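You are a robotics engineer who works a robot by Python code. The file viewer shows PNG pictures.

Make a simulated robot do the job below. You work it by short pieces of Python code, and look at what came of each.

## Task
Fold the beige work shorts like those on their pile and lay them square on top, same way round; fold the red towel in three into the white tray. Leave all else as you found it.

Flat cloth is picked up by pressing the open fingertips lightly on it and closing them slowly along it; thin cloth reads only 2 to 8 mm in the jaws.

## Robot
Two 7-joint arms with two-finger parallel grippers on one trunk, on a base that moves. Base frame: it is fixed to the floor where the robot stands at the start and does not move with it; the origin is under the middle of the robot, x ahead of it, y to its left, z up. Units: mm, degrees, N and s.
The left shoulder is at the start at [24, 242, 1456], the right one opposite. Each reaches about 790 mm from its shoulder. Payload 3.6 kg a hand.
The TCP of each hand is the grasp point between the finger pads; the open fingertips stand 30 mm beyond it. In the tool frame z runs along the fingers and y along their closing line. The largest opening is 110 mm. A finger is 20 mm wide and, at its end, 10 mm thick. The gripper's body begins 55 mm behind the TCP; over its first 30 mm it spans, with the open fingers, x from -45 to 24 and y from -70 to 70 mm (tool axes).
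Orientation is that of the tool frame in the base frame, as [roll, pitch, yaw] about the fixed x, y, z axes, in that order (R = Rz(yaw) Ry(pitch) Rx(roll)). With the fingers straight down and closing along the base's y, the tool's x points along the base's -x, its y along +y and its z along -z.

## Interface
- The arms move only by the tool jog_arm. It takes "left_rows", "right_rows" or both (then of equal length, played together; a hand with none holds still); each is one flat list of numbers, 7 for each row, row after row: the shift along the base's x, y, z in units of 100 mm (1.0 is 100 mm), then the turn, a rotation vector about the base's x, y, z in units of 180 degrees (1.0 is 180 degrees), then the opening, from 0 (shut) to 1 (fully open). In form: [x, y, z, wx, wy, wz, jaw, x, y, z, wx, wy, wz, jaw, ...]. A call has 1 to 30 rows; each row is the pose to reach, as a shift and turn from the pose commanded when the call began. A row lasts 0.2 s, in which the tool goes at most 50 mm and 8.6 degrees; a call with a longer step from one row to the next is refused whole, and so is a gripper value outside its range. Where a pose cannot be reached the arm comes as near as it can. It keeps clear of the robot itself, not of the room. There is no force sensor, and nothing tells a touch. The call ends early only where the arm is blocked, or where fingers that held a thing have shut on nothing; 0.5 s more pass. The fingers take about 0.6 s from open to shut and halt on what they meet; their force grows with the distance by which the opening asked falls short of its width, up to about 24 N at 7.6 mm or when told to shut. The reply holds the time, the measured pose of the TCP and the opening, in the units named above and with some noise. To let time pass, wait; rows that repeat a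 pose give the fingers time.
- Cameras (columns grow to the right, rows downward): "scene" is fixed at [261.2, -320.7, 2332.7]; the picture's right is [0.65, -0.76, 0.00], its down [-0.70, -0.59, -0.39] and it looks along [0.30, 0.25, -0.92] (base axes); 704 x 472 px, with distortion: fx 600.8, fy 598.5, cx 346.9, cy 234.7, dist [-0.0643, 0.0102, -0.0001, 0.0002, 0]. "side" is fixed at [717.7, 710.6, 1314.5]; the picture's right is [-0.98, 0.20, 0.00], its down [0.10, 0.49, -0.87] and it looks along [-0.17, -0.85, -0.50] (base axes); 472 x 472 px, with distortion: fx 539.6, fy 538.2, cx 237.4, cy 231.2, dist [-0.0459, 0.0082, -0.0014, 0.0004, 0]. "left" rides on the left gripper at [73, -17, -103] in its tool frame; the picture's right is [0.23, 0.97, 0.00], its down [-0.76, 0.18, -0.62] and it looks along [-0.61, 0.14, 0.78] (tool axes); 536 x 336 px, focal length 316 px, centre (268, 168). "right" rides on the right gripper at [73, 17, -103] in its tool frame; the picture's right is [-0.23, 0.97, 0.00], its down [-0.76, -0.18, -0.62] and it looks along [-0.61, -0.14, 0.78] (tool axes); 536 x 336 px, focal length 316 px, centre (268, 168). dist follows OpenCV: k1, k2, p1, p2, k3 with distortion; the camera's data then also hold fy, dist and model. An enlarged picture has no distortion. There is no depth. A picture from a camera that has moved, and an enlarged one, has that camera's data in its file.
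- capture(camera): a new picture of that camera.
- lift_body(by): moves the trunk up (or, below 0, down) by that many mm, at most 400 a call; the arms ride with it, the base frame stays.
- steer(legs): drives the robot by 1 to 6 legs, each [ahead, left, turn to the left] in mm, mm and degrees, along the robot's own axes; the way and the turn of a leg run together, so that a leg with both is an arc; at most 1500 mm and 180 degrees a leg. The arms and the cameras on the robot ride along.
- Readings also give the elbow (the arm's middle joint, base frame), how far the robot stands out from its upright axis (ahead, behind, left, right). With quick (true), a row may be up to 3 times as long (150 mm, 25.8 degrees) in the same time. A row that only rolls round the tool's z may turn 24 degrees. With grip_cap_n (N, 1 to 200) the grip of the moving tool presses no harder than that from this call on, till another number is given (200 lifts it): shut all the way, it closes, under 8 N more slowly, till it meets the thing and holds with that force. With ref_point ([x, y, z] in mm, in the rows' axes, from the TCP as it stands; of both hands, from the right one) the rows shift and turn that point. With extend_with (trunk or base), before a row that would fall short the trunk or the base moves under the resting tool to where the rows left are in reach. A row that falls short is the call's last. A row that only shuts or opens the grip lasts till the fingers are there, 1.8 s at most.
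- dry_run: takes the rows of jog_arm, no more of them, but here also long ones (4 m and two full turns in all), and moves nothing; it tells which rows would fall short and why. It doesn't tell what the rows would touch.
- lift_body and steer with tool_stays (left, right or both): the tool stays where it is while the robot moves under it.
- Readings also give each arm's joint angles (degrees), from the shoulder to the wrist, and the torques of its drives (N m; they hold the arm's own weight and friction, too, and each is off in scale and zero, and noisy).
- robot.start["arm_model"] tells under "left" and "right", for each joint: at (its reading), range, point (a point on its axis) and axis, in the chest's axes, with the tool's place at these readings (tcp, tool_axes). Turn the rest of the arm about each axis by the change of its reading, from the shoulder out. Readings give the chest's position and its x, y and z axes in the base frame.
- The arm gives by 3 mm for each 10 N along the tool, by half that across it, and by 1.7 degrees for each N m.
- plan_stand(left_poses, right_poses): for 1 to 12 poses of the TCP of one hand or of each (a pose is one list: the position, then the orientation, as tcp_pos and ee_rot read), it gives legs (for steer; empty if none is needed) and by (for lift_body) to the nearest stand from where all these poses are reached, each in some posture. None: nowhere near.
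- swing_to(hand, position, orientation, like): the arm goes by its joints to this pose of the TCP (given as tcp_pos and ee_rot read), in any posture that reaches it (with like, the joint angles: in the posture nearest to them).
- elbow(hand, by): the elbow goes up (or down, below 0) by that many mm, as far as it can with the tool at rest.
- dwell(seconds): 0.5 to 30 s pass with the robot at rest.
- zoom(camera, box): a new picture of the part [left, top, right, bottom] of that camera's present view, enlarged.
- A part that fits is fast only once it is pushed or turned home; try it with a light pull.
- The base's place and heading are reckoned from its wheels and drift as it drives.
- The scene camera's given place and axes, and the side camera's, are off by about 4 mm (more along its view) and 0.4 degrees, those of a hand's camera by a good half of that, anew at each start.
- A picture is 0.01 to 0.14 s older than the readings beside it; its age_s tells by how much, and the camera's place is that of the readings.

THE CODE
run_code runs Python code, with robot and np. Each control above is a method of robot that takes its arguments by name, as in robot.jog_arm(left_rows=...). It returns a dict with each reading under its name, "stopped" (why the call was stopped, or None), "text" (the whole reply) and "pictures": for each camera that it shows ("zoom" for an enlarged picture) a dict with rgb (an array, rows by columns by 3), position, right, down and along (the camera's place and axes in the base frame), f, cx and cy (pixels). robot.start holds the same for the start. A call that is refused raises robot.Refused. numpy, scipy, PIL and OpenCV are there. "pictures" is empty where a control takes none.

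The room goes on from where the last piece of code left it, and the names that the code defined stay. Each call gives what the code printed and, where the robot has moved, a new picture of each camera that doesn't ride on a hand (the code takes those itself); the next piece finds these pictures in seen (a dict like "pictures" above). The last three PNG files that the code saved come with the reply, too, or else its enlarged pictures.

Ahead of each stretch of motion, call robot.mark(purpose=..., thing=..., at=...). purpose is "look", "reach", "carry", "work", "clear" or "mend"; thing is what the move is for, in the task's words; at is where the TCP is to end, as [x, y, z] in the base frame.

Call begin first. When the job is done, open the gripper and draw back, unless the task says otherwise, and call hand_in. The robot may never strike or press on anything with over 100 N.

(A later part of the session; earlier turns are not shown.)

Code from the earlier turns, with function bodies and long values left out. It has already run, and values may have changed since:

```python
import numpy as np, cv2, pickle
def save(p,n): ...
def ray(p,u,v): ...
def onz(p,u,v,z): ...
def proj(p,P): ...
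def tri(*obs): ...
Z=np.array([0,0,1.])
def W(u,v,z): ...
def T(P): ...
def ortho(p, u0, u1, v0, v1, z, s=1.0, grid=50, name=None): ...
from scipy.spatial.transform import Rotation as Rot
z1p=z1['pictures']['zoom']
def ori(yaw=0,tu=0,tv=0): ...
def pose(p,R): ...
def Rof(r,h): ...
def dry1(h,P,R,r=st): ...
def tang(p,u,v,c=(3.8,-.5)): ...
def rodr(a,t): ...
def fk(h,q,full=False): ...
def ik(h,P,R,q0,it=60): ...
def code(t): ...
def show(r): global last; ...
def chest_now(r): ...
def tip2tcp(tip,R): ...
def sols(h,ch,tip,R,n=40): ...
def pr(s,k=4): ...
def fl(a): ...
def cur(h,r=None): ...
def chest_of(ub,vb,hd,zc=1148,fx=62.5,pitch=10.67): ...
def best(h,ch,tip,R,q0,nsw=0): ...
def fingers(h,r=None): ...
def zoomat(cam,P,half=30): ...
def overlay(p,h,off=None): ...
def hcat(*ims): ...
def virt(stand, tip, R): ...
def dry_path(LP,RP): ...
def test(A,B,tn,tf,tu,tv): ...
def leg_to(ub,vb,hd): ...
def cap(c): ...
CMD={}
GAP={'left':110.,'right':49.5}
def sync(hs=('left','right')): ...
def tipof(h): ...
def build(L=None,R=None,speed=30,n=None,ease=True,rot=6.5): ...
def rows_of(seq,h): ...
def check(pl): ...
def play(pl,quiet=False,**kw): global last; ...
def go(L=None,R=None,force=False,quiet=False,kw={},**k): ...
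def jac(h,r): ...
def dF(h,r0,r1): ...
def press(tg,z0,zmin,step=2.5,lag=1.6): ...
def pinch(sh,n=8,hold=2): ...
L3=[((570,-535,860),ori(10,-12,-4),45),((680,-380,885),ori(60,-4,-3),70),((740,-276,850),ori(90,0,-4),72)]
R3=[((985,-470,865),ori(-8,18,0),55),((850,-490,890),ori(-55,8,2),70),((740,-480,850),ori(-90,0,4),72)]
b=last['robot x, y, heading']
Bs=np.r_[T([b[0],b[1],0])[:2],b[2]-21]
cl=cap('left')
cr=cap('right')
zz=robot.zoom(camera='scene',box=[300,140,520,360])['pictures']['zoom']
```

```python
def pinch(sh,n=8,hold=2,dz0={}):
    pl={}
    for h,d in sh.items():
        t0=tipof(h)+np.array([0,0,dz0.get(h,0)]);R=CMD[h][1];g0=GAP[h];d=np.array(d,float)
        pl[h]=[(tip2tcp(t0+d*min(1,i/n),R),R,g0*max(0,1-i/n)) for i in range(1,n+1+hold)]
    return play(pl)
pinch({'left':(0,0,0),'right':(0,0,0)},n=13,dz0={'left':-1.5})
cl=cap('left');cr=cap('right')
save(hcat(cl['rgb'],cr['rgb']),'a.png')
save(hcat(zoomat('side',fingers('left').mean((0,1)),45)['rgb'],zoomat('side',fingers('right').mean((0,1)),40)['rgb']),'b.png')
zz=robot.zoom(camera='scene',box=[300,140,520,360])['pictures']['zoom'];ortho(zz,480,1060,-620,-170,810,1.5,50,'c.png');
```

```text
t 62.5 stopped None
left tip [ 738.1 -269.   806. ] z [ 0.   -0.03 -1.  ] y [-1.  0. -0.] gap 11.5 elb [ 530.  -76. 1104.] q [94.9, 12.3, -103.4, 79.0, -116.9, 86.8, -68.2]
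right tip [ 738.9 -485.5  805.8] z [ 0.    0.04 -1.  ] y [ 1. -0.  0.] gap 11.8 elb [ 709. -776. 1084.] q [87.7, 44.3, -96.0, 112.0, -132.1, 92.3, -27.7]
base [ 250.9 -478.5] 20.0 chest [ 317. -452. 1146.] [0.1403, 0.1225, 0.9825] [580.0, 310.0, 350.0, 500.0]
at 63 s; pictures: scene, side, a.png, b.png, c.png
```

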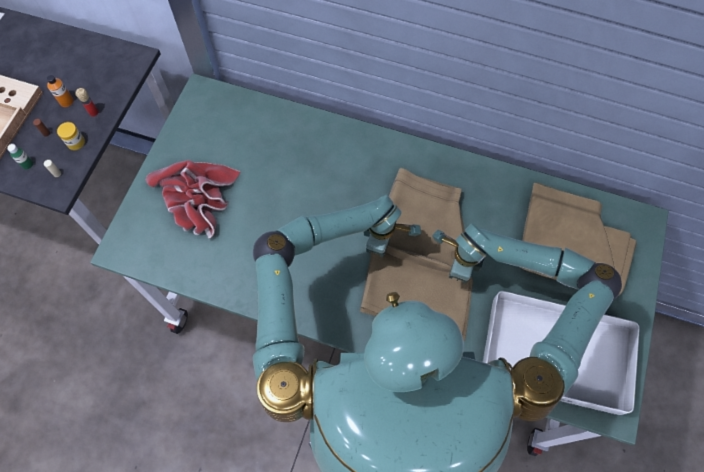

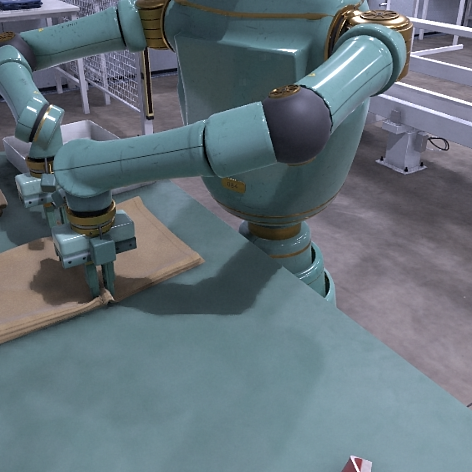

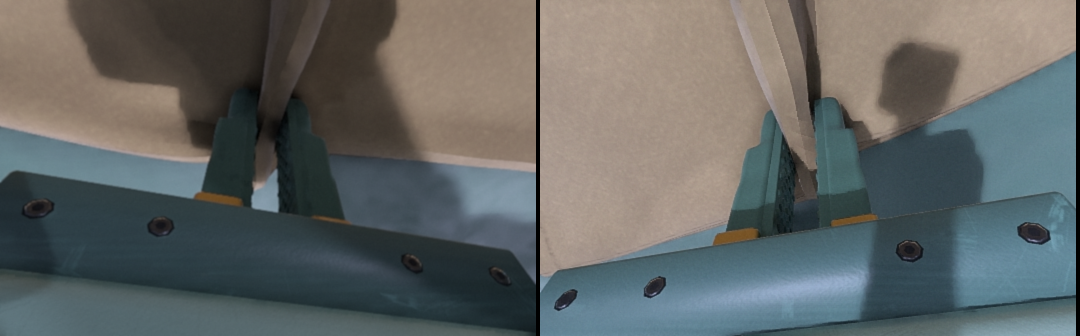

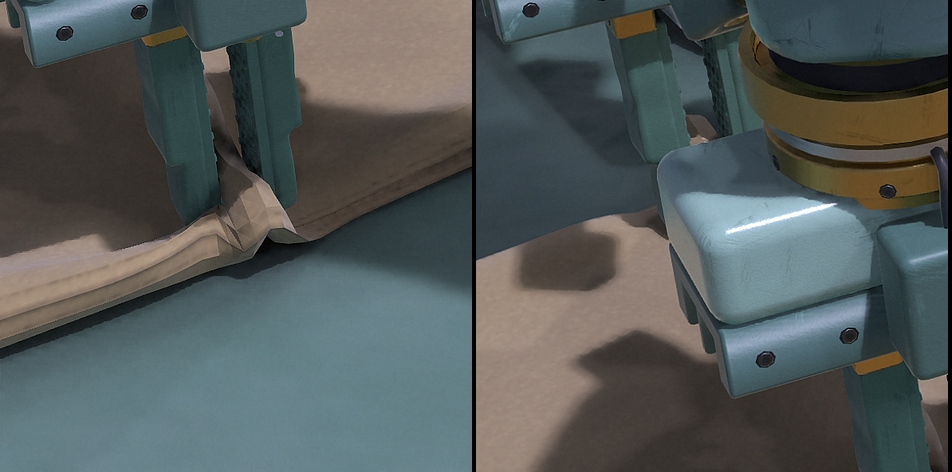

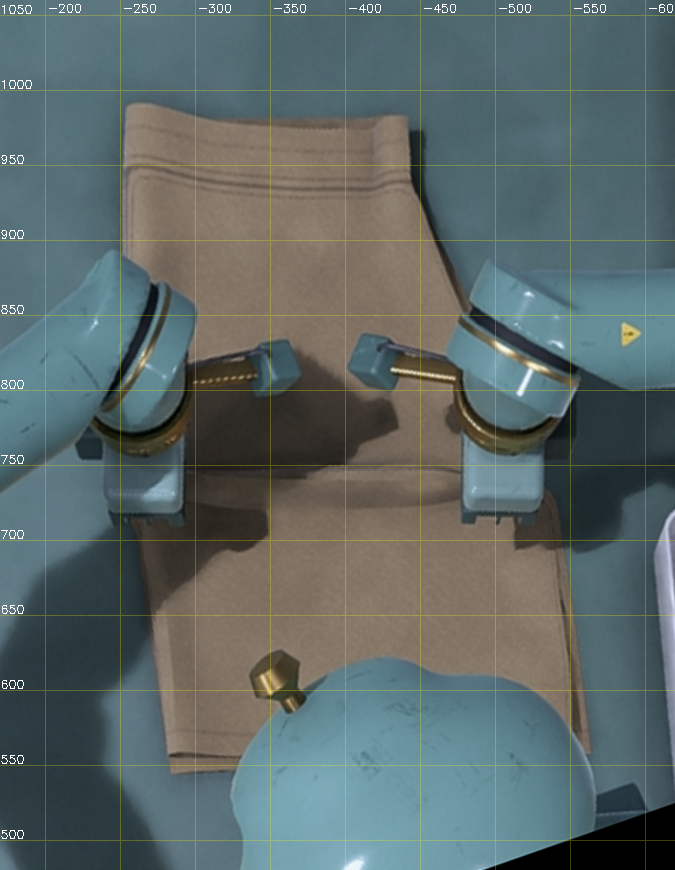

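```python
robot.mark(purpose='carry',thing='beige work shorts',at=fl(W(815,-665,870)))
go([((742,-269,900),ori(90,0,-2),None)],[((742,-485,900),ori(-90,0,2),None)],speed=14)
cl=cap('left');cr=cap('right')
save(hcat(cl['rgb'],cr['rgb']),'a.png')
save(robot.zoom(camera='side',box=[0,140,230,370])['pictures']['zoom'],'b.png')
```

```text
t 65.0 stopped None
left tip [ 741.4 -269.6  900.1] z [-0.   -0.04 -1.  ] y [-1.  0. -0.] gap 8.1 elb [ 527.  -68. 1158.] q [104.4, 13.8, -99.3, 82.5, -113.2, 96.5, -71.6]
right tip [ 742.5 -484.7  900.2] z [-0.    0.03 -1.  ] y [ 1. -0. -0.] gap 10.7 elb [ 713. -779. 1135.] q [99.3, 45.3, -92.4, 115.4, -124.7, 103.3, -31.9]
base [ 250.9 -478.5] 19.9 chest [ 318. -452. 1146.] [0.1411, 0.1228, 0.9823] [590.0, 310.0, 360.0, 510.0]
at 65 s; pictures: scene, side, a.png, b.png
```

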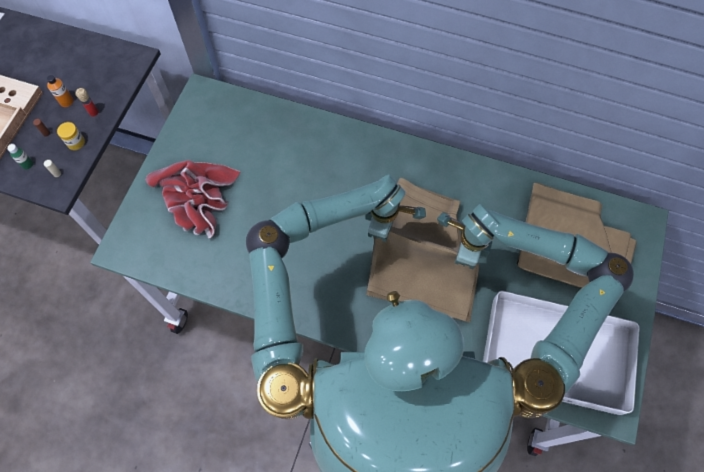

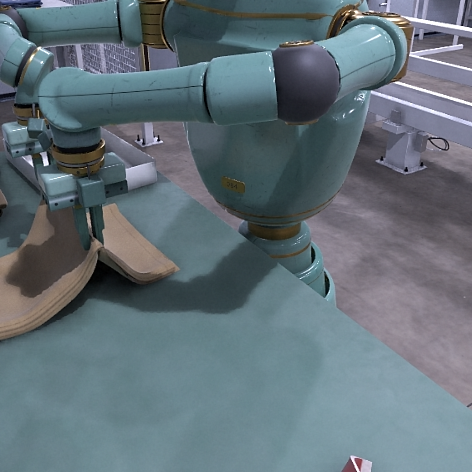

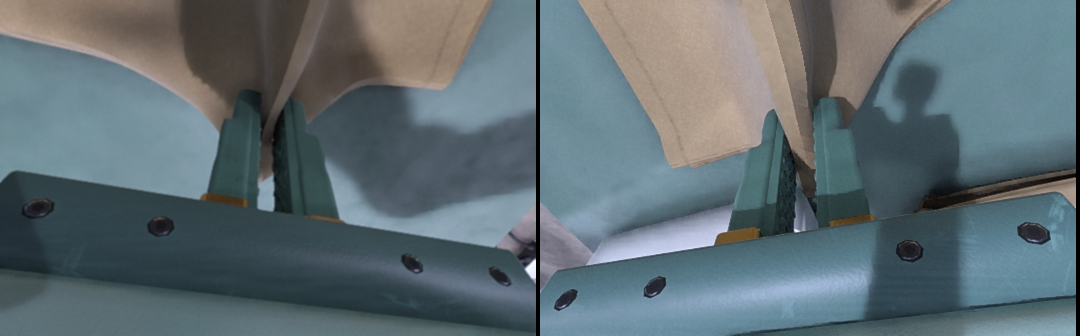

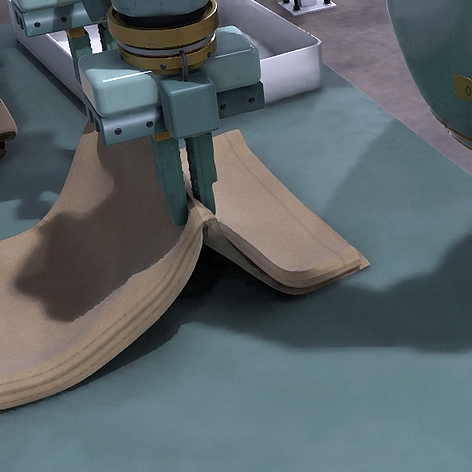

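```python
go([((750,-269,990),ori(90,2,-2),None),((775,-269,1060),ori(90,8,-2),None),((830,-269,1095),ori(90,18,-2),None)],
   [((750,-485,990),ori(-90,2,2),None),((775,-485,1060),ori(-90,8,2),None),((830,-485,1095),ori(-90,18,2),None)],speed=16)
cl=cap('left');cr=cap('right')
save(hcat(cl['rgb'],cr['rgb']),'a.png')
save(robot.zoom(camera='side',box=[0,60,250,310])['pictures']['zoom'],'b.png')
save(robot.zoom(camera='scene',box=[350,130,560,300])['pictures']['zoom'],'c.png')
```

```text
t 69.7 stopped None
left tip [ 829.6 -269.5 1094.8] z [ 0.3  -0.03 -0.95] y [-0.95 -0.01 -0.3 ] gap 8.1 elb [ 523. -105. 1255.] q [122.1, 7.8, -93.6, 65.9, -110.6, 99.7, -81.8]
right tip [ 829.7 -484.9 1094.8] z [ 0.31  0.03 -0.95] y [ 0.95 -0.01  0.31] gap 9.6 elb [ 698. -768. 1247.] q [125.5, 41.7, -92.4, 103.1, -125.6, 116.8, -48.4]
base [ 250.9 -478.5] 19.9 chest [ 318. -452. 1146.] [0.1412, 0.1228, 0.9823] [640.0, 310.0, 320.0, 490.0]
at 71 s; pictures: scene, side, a.png, b.png, c.png
```

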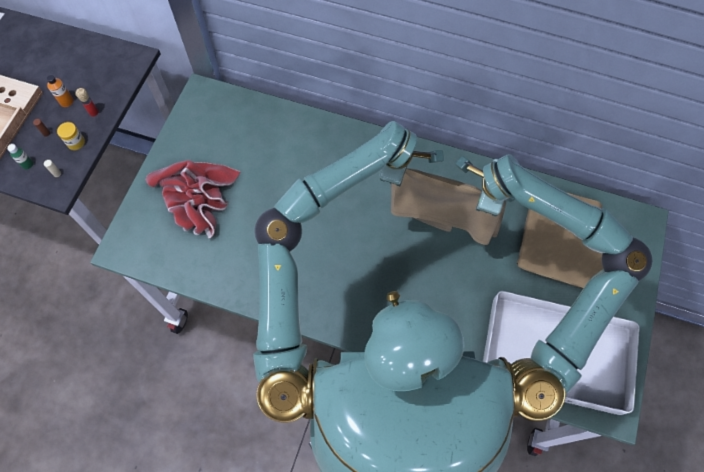

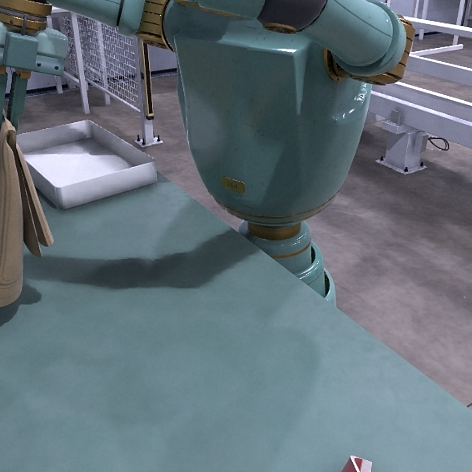

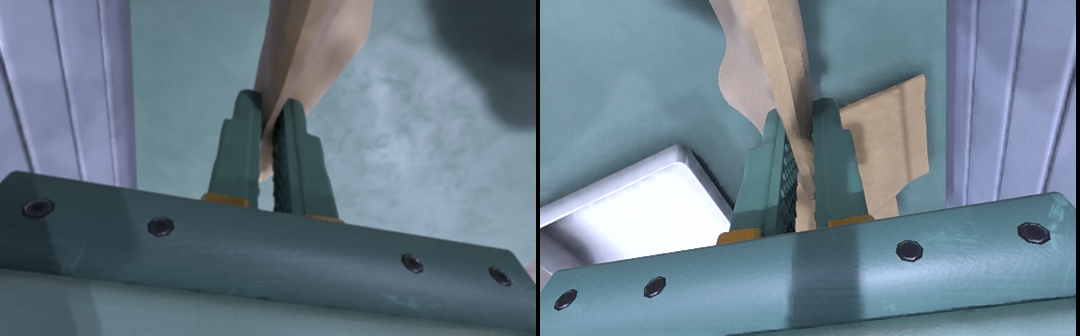

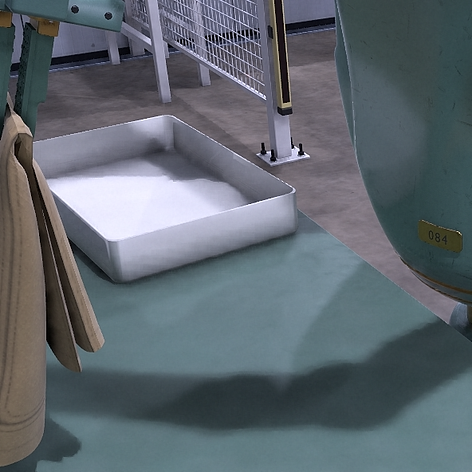

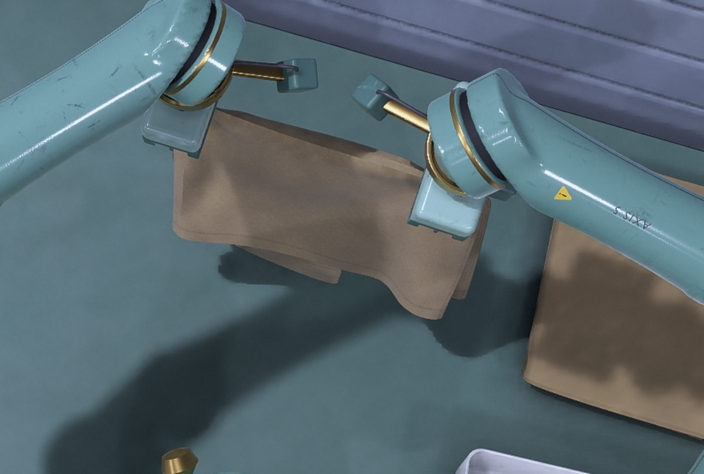

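```python
sdp=seen['side']
o,d=ray(sdp,8,305);t=(-250-T(o)[1])/T(d)[1];print('waist bottom',T(o+t*d).round())
go([((880,-275,1120),ori(96,26,-2),None)],[((902,-490,1120),ori(-84,26,2),None)],speed=20,quiet=True)
lg=leg_to(256,-678,-2);print(lg)
r=robot.steer(legs=[lg]);show(r);sync()
cl=cap('left');cr=cap('right')
save(hcat(cl['rgb'],cr['rgb']),'a.png')
save(robot.zoom(camera='scene',box=[470,130,690,330])['pictures']['zoom'],'c.png')
```

```text
waist bottom [ 874. -250.  867.]
[-26.1, -199.1, -21.9]
t 75.3 stopped None
left tip [ 915.4 -716.8 1120. ] z [ 0.4  -0.19 -0.9 ] y [-0.87  0.22 -0.43] gap 7.8 elb [ 646. -457. 1254.] q [121.8, 2.2, -91.9, 54.9, -113.1, 93.7, -77.6]
right tip [ 856.  -924.9 1120.2] z [ 0.42 -0.14 -0.9 ] y [ 0.86 -0.25  0.44] gap 9.6 elb [  568. -1098.  1256.] q [127.3, 39.6, -95.7, 92.2, -129.5, 110.9, -60.1]
base [ 259.8 -671.7] -1.6 chest [ 329. -673. 1146.] [0.1766, 0.0611, 0.9824] [680.0, 310.0, 300.0, 490.0]
at 76 s; pictures: scene, side, a.png, c.png
```

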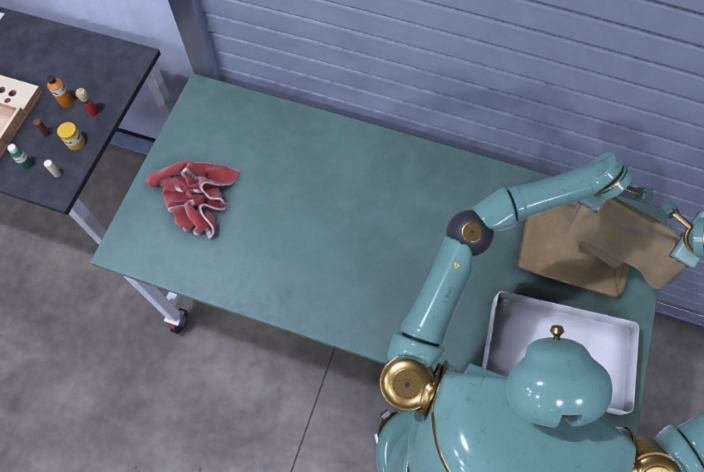

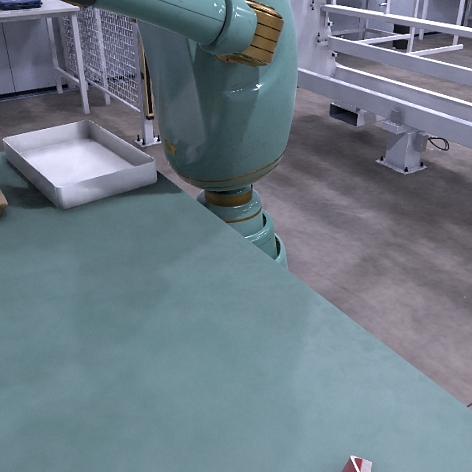

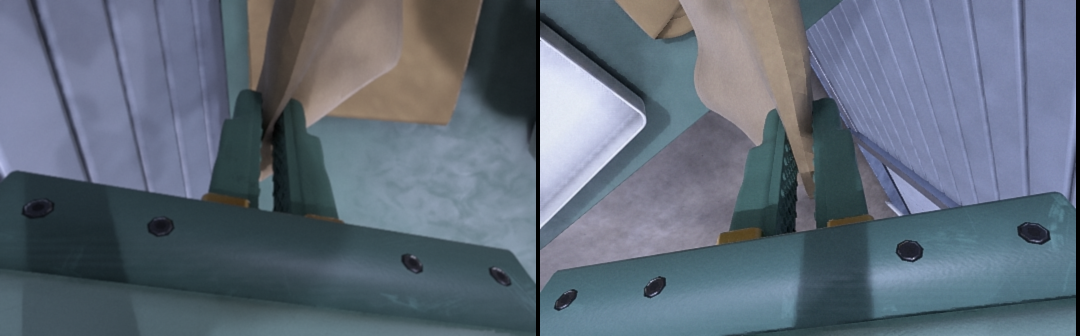

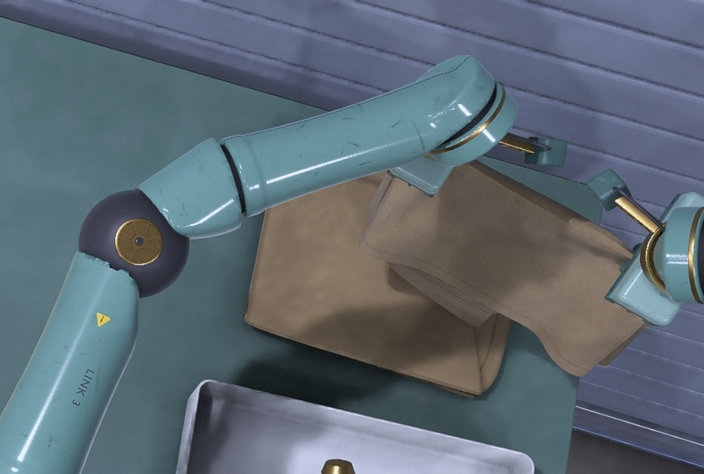

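```python
for z in (829,):
    print('near-left',T(onz(cl,447,124,z)).round(1),'left edge',T(onz(cl,340,117,z)).round(1),'near edge',T(onz(cl,478,5,z)).round(1),'far edge',T(onz(cl,249,10,z)).round(1),T(onz(cl,251,85,z)).round(1))
    print('near-right',T(onz(cr,117,38,z)).round(1))
print('cam frame', [T(onz(z1p,*uv,832)).round(1) for uv in [(181,312),(227,69),(423,121),(476,403)]])
zz=seen['scene']
save(hcat(ortho(cl,760,1120,-900,-560,829,1.6,20),ortho(cr,680,1040,-1060,-760,829,1.6,20)),'a.png')
ortho(z1p,760,1120,-1000,-560,832,2,20,'b.png');
```

```text
near-left [ 805.2 -632.2  829. ] left edge [ 935.3 -623.5  829. ] near edge [ 807.  -761.3  829. ] far edge [1071.9 -754.5  829. ] [1071.5 -654.6  829. ]
near-right [ 807.8 -905.8  829. ]
cam frame [array([ 796.4, -644. ,  832. ]), array([1057.7, -629.9,  832. ]), array([1064.3, -819.7,  832. ]), array([ 798.5, -913.2,  832. ])]
at 76 s; pictures: a.png, b.png
```

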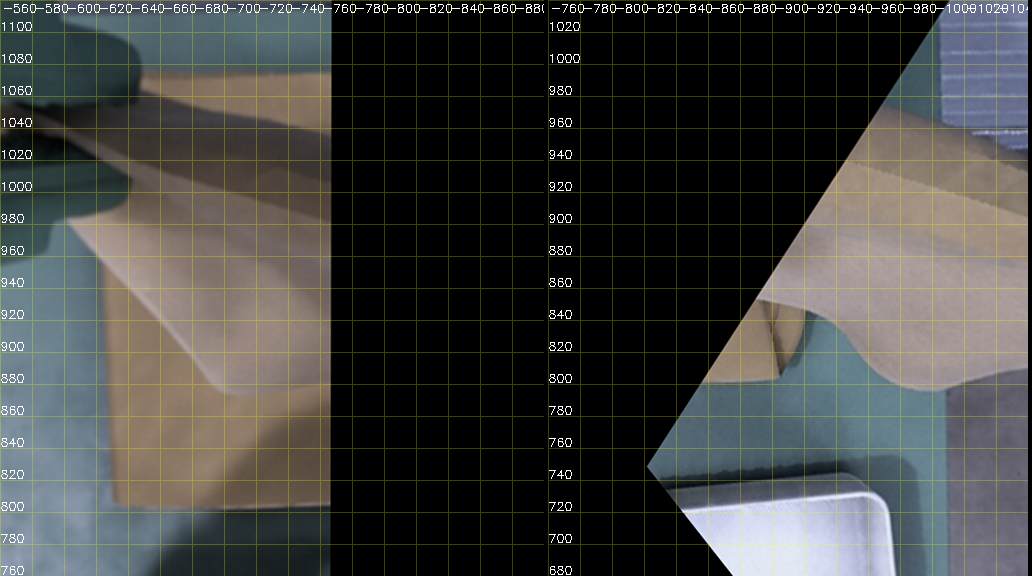

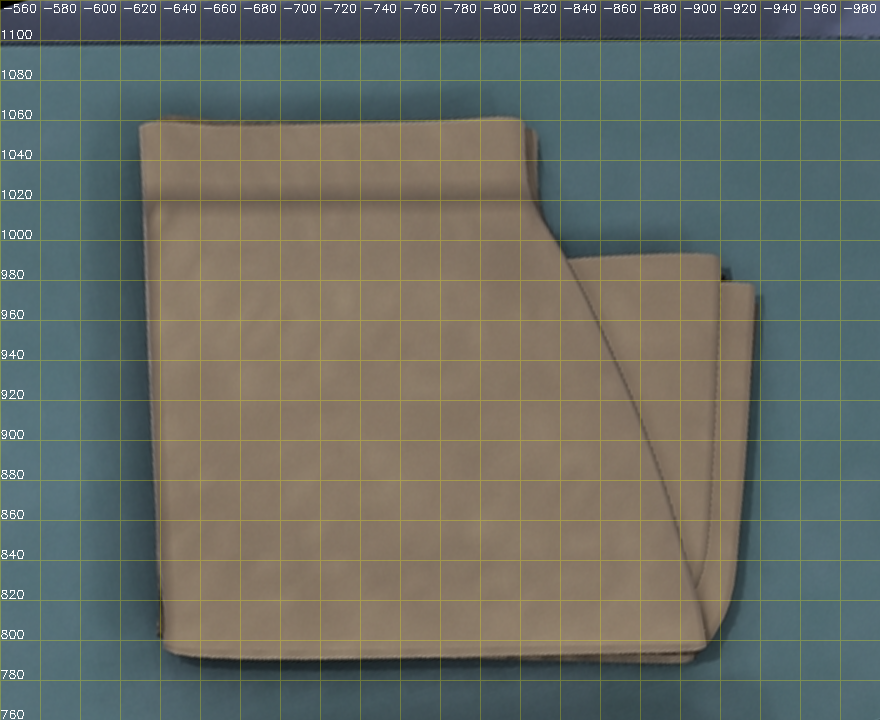

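```python
def oriP(side,t,yaw=1.5,ln=2):
    R=ori(90,t,0) if side=='left' else ori(-90,t,0)
    # lean inward about the closing axis, then turn with the pile
    ax=R.as_matrix()[:,1];R1=Rot.from_rotvec(ax*np.radians(ln))*R
    if (T(R1.as_matrix()[:,2])[1]<0)!=(side=='left'): R1=Rot.from_rotvec(-ax*np.radians(ln))*R
    return Rot.from_rotvec(Z*np.radians(yaw))*R1
def both(u,v,z,t,g=None,yaw=1.5):
    d=216*np.array([np.sin(np.radians(yaw)),-np.cos(np.radians(yaw)),0])
    return ((u,v,z),oriP('left',t,yaw),g),(tuple(np.array([u,v,z])+d),oriP('right',t,yaw),g)
def go2(ws,**k): return go([w[0] for w in ws],[w[1] for w in ws],**k)
go2([both(975,-680,1115,40,yaw=-7),both(1038,-652,1095,55)],speed=18)
cl=cap('left');cr=cap('right')
save(hcat(cl['rgb'],cr['rgb']),'a.png')
zz=robot.zoom(camera='scene',box=[490,120,704,310])['pictures']['zoom'];save(zz,'c.png')
```

```text
t 79.8 stopped None
left tip [1038.1 -651.2 1094.7] z [ 0.82 -0.02 -0.57] y [-0.58 -0.02 -0.82] gap 7.4 elb [ 660. -434. 1212.] q [114.3, 6.2, -99.5, 58.4, -141.8, 70.2, -42.6]
right tip [1044.7 -866.8 1094.7] z [ 0.82  0.05 -0.57] y [0.57 0.02 0.82] gap 9.6 elb [  627. -1039.  1179.] q [107.6, 27.0, -86.8, 68.0, -140.2, 64.5, -61.0]
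base [ 259.9 -671.3] -1.5 chest [ 329. -672. 1146.] [0.1767, 0.062, 0.9823] [800.0, 310.0, 320.0, 430.0]
at 81 s; pictures: scene, side, a.png, c.png
```

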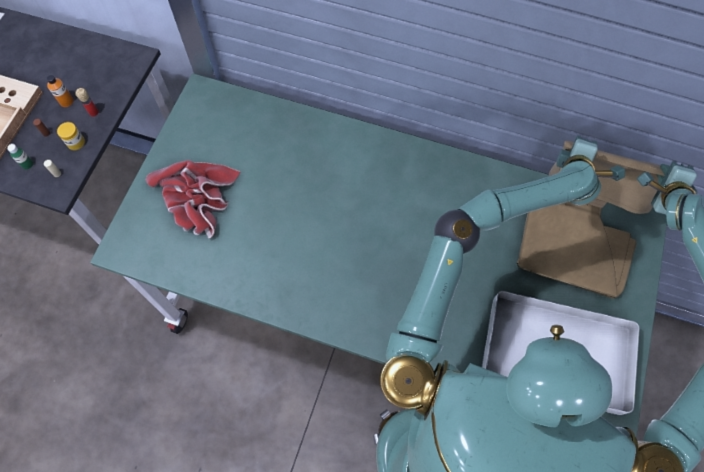

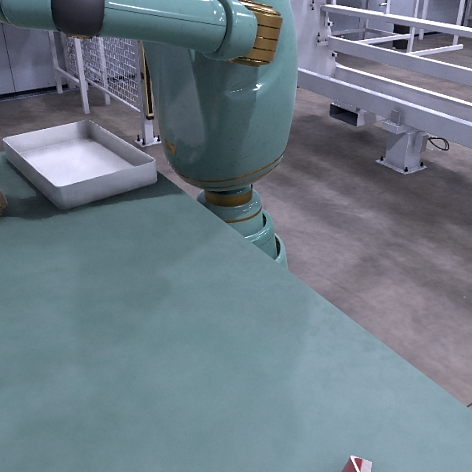

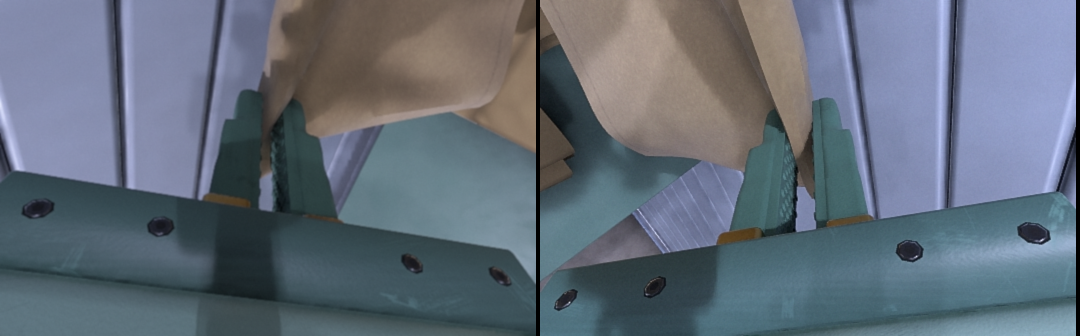

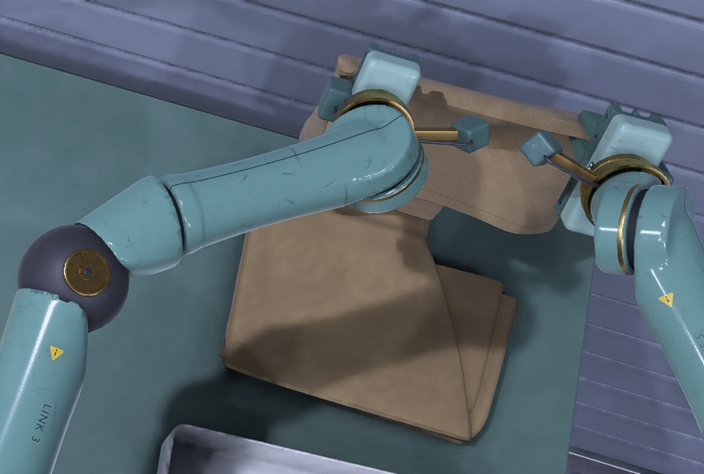

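```python
def shifted(p,off):
    q=dict(p);q['position']=np.array(p['position'])+W(*off);return q
off=(10,10,-3)
zs=shifted(zz,off)
X,e=tri((zs,548,232),(cr,72,140));print('outer hem',T(X).round(),e)
X,e=tri((zs,300,137),(cl,493,103));print('left hem',T(X).round(),e)
for z in (840,850,860,870): print('waist right corner if z',z,T(onz(zs,433,218,z)).round())
for z in (900,915,930): print('hem if z',z,T(onz(cl,493,103,z)).round(),T(onz(cl,512,5,z)).round(),T(onz(cr,72,140,z)).round(),T(onz(cr,25,40,z)).round(),T(onz(zs,450,207,z)).round())
save(robot.zoom(camera='scene',box=[570,170,670,240])['pictures']['zoom'],'a.png')
```

```text
outer hem [1002. -889.  955.] [np.float64(10.4), np.float64(10.4)]
left hem [1015. -650.  945.] [np.float64(23.6), np.float64(23.6)]
waist right corner if z 840 [1050. -818.  840.]
waist right corner if z 850 [1044. -815.  850.]
waist right corner if z 860 [1038. -812.  860.]
waist right corner if z 870 [1032. -809.  870.]
hem if z 900 [1009. -657.  900.] [1037. -719.  900.] [1017. -897.  900.] [1028. -819.  900.] [1033. -816.  900.]
hem if z 915 [1005. -661.  915.] [1032. -719.  915.] [1013. -892.  915.] [1024. -818.  915.] [1024. -811.  915.]
hem if z 930 [1001. -664.  930.] [1027. -719.  930.] [1009. -887.  930.] [1019. -817.  930.] [1014. -807.  930.]
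at 81 s; pictures: a.png
```

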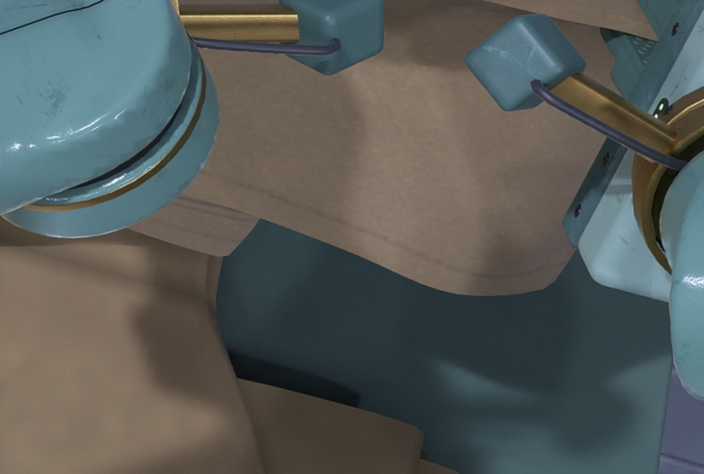

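```python
ph1=[both(1082,-649,1088,62),both(1090,-649,1056,63),both(1072,-650,1020,62),both(1030,-652,1003,58),both(985,-654,986,54)]
ph2=[both(925,-657,928,46),both(868,-660,875,38),both(832,-662,848,32)]
print(check(build([w[0] for w in ph1+ph2],[w[1] for w in ph1+ph2])))
go2(ph1,speed=20)
cl=cap('left');cr=cap('right')
save(hcat(cl['rgb'],cr['rgb']),'a.png')
zz=robot.zoom(camera='scene',box=[490,120,704,310])['pictures']['zoom'];save(zz,'c.png')
```

```text
every row is in reach
t 84.7 stopped None
left tip [ 984.9 -652.3  985.6] z [ 0.81 -0.02 -0.58] y [-0.58 -0.02 -0.81] gap 7.0 elb [ 664. -409. 1193.] q [112.1, 10.6, -112.5, 78.8, -152.0, 69.4, -17.5]
right tip [ 991.5 -869.2  985.9] z [ 0.81  0.06 -0.59] y [0.59 0.02 0.81] gap 9.6 elb [  604. -1082.  1124.] q [96.7, 36.2, -88.9, 87.6, -155.9, 63.7, -44.4]
base [ 259.9 -671.3] -1.5 chest [ 329. -672. 1146.] [0.1766, 0.0619, 0.9823] [740.0, 310.0, 350.0, 470.0]
at 85 s; pictures: scene, side, a.png, c.png
```

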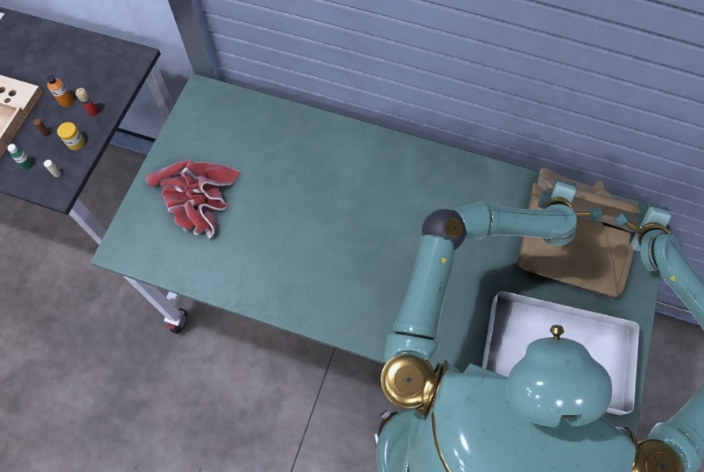

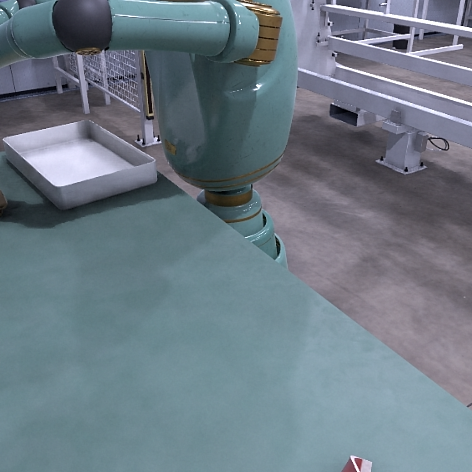

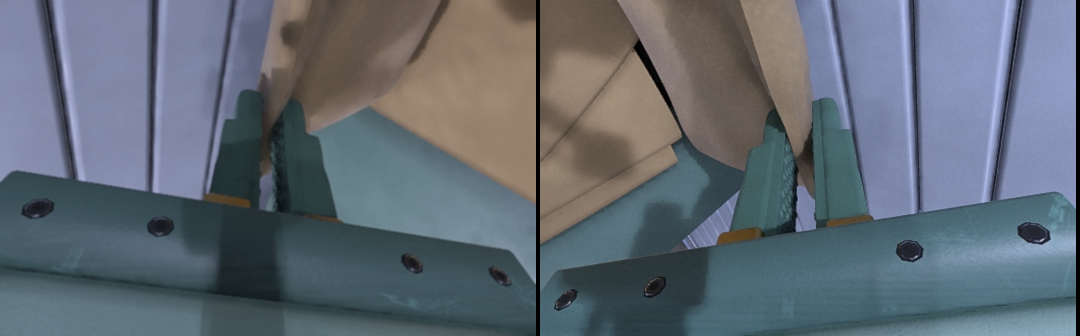

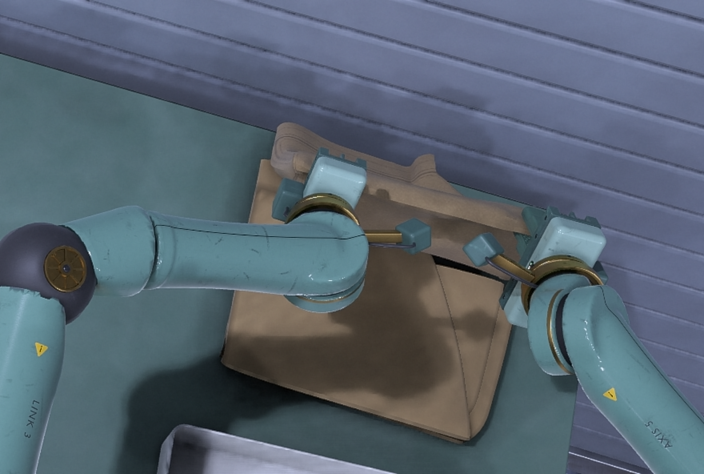

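```python
go2([both(925,-656,930,46),both(872,-658,879,38),both(842,-659,855,32)],speed=20)
cl=cap('left');cr=cap('right')
save(hcat(cl['rgb'],cr['rgb']),'a.png')
zz=robot.zoom(camera='scene',box=[490,150,704,320])['pictures']['zoom'];ortho(zz,740,1130,-1000,-560,842,2,20,'c.png');
save(robot.zoom(camera='side',box=[0,130,100,230])['pictures']['zoom'],'b.png')
```

```text
t 88.0 stopped None
left tip [ 841.7 -658.1  855.1] z [ 0.53 -0.03 -0.85] y [-0.85 -0.02 -0.53] gap 7.0 elb [ 666. -393. 1155.] q [105.3, 13.6, -114.1, 96.8, -145.1, 77.3, -12.8]
right tip [ 847.8 -874.6  855.5] z [ 0.53  0.05 -0.85] y [0.85 0.02 0.53] gap 9.2 elb [  572. -1122.  1097.] q [90.3, 45.0, -95.2, 107.2, -151.7, 76.0, -42.3]
base [ 259.9 -671.3] -1.5 chest [ 329. -672. 1146.] [0.1766, 0.062, 0.9823] [600.0, 310.0, 360.0, 510.0]
at 88 s; pictures: scene, side, a.png, c.png, b.png
```

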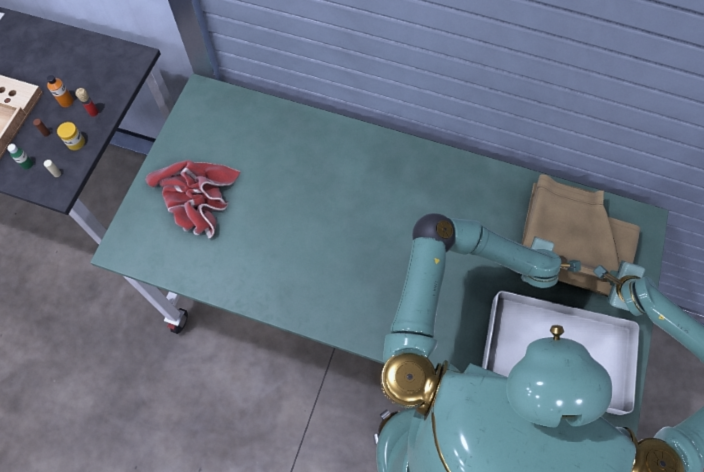

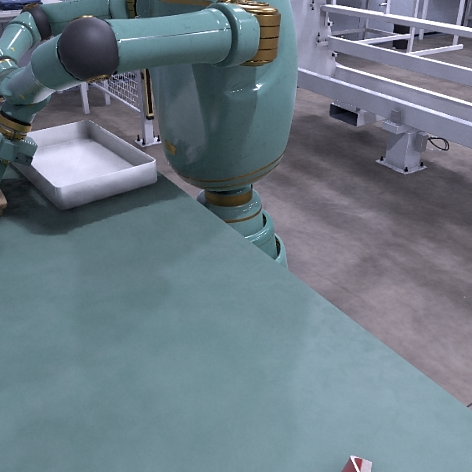

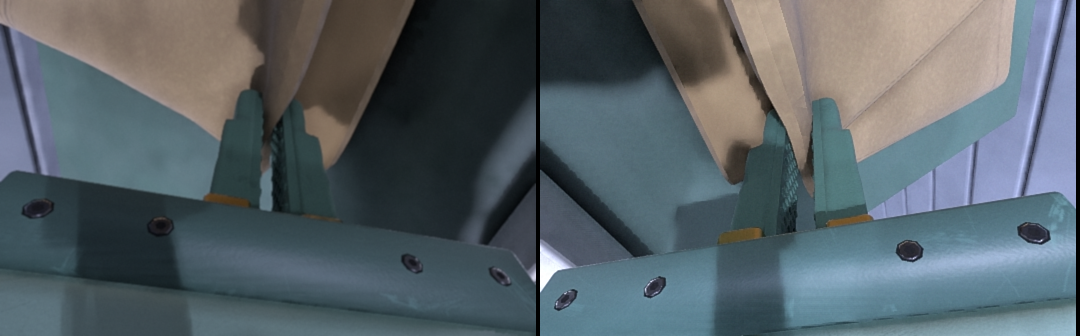

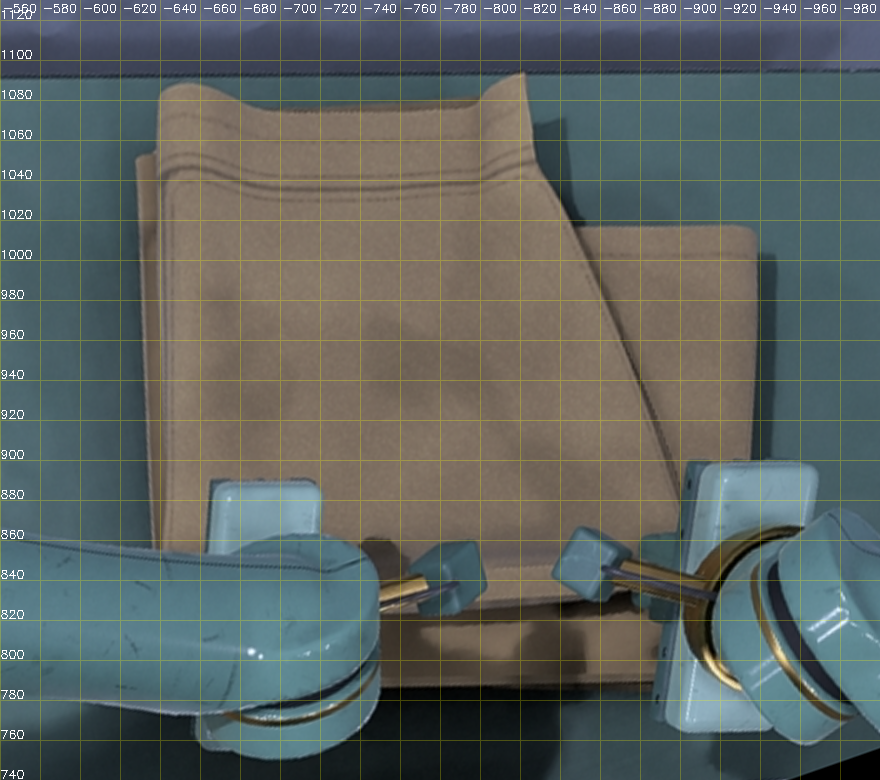

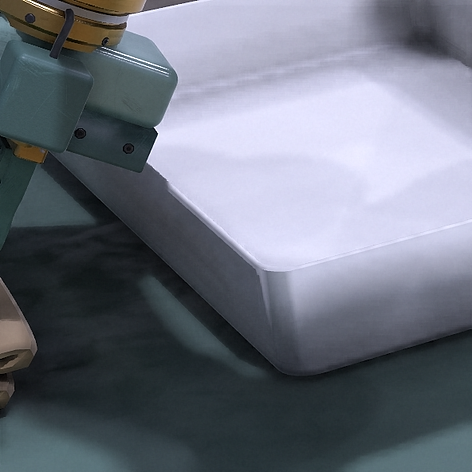

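```python
go2([both(823,-657,848,33,yaw=2.0)],speed=8)
zz=robot.zoom(camera='scene',box=[490,150,704,320])['pictures']['zoom'];ortho(zz,740,1130,-1000,-560,842,2,20,'c.png');
cl=cap('left');cr=cap('right')
save(hcat(cl['rgb'],cr['rgb']),'a.png')
save(robot.zoom(camera='side',box=[0,130,100,230])['pictures']['zoom'],'b.png')
```

```text
t 89.9 stopped None
left tip [ 823.6 -655.7  849.1] z [ 0.54 -0.02 -0.84] y [-0.84 -0.03 -0.54] gap 7.0 elb [ 665. -390. 1155.] q [105.2, 13.9, -115.3, 101.1, -148.8, 79.5, -8.6]
right tip [ 831.  -872.3  848.4] z [ 0.54  0.05 -0.84] y [0.84 0.03 0.54] gap 9.6 elb [  566. -1128.  1092.] q [89.0, 46.4, -96.0, 111.3, -155.7, 76.4, -39.4]
base [ 259.9 -671.3] -1.5 chest [ 329. -672. 1146.] [0.1764, 0.0618, 0.9824] [590.0, 310.0, 360.0, 510.0]
at 90 s; pictures: scene, side, c.png, a.png, b.png
```

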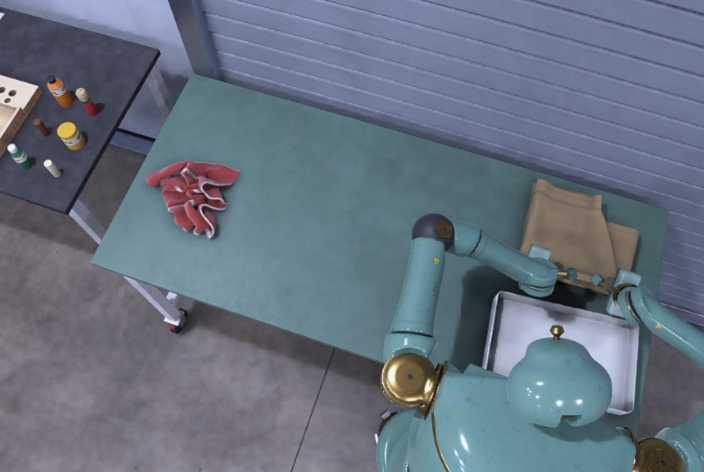

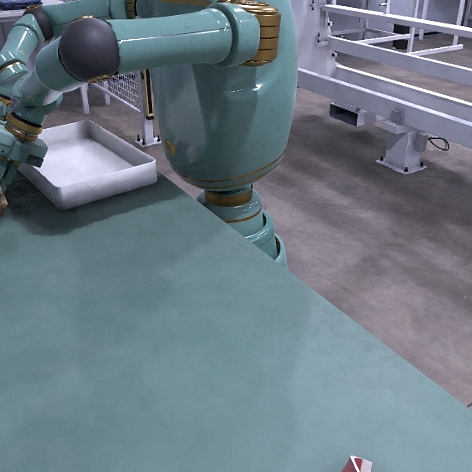

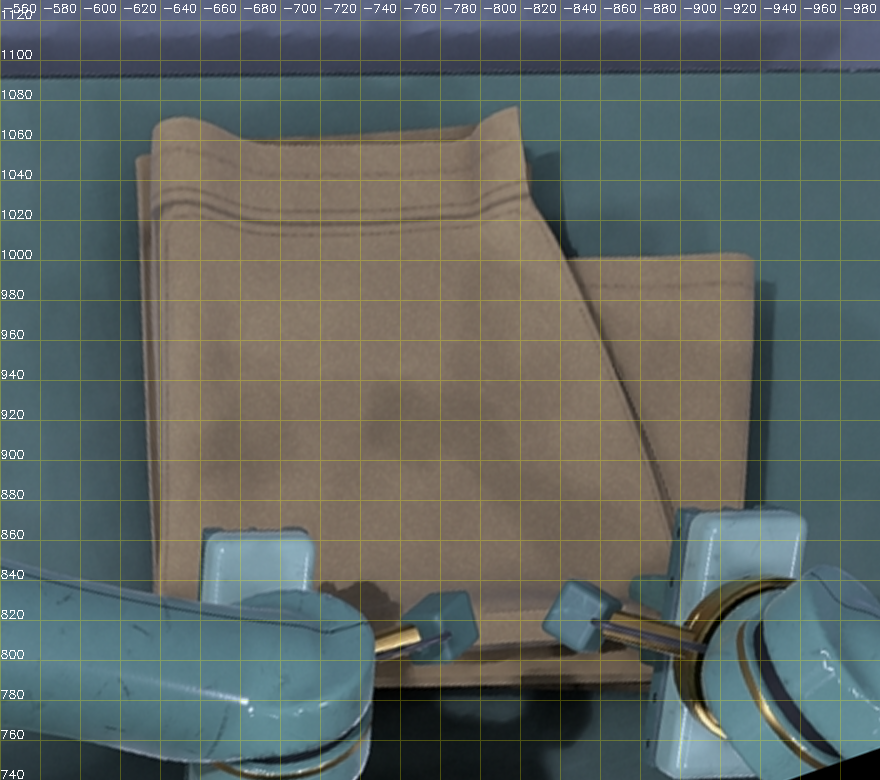

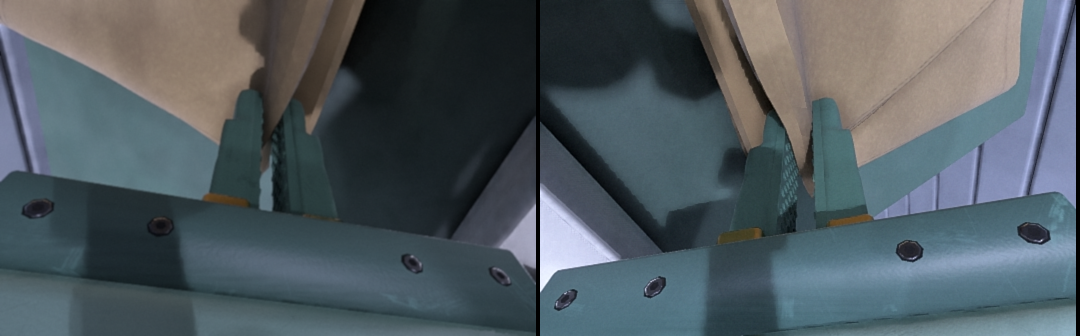

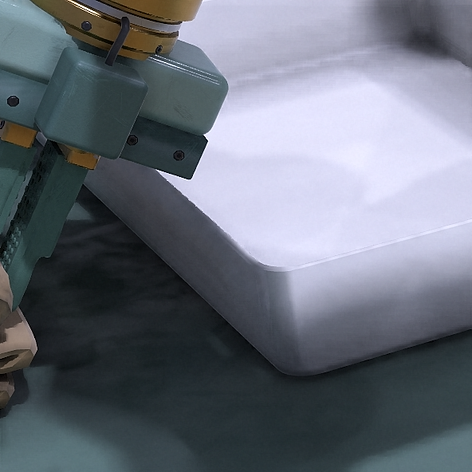

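```python
robot.mark(purpose='clear',thing='beige work shorts',at=fl(W(700,-657,960)))
go2([both(813,-657,850,33,34,yaw=2),both(790,-657,868,33,38,yaw=2),both(755,-655,910,30,40,yaw=2),both(700,-645,950,22,40,yaw=2)],speed=16)
zz=robot.zoom(camera='scene',box=[490,150,704,320])['pictures']['zoom'];ortho(zz,740,1130,-1000,-560,842,2,20,'c.png');
cl=cap('left');cr=cap('right')
save(hcat(cl['rgb'],cr['rgb']),'a.png')
save(robot.zoom(camera='side',box=[0,160,70,230])['pictures']['zoom'],'b.png')
```

```text
t 93.2 stopped None
left tip [ 700.  -643.   950.3] z [ 0.38 -0.02 -0.93] y [-0.93 -0.03 -0.37] gap 38.1 elb [ 648. -360. 1228.] q [118.5, 19.8, -104.3, 123.9, -130.8, 94.2, -9.2]
right tip [ 707.4 -859.6  949.8] z [ 0.38  0.05 -0.92] y [0.92 0.03 0.38] gap 38.5 elb [  548. -1150.  1154.] q [103.9, 52.3, -91.0, 134.6, -140.3, 100.5, -41.5]
base [ 259.9 -671.3] -1.5 chest [ 329. -672. 1146.] [0.1763, 0.0619, 0.9824] [480.0, 310.0, 390.0, 530.0]
at 93 s; pictures: scene, side, c.png, a.png, b.png
```

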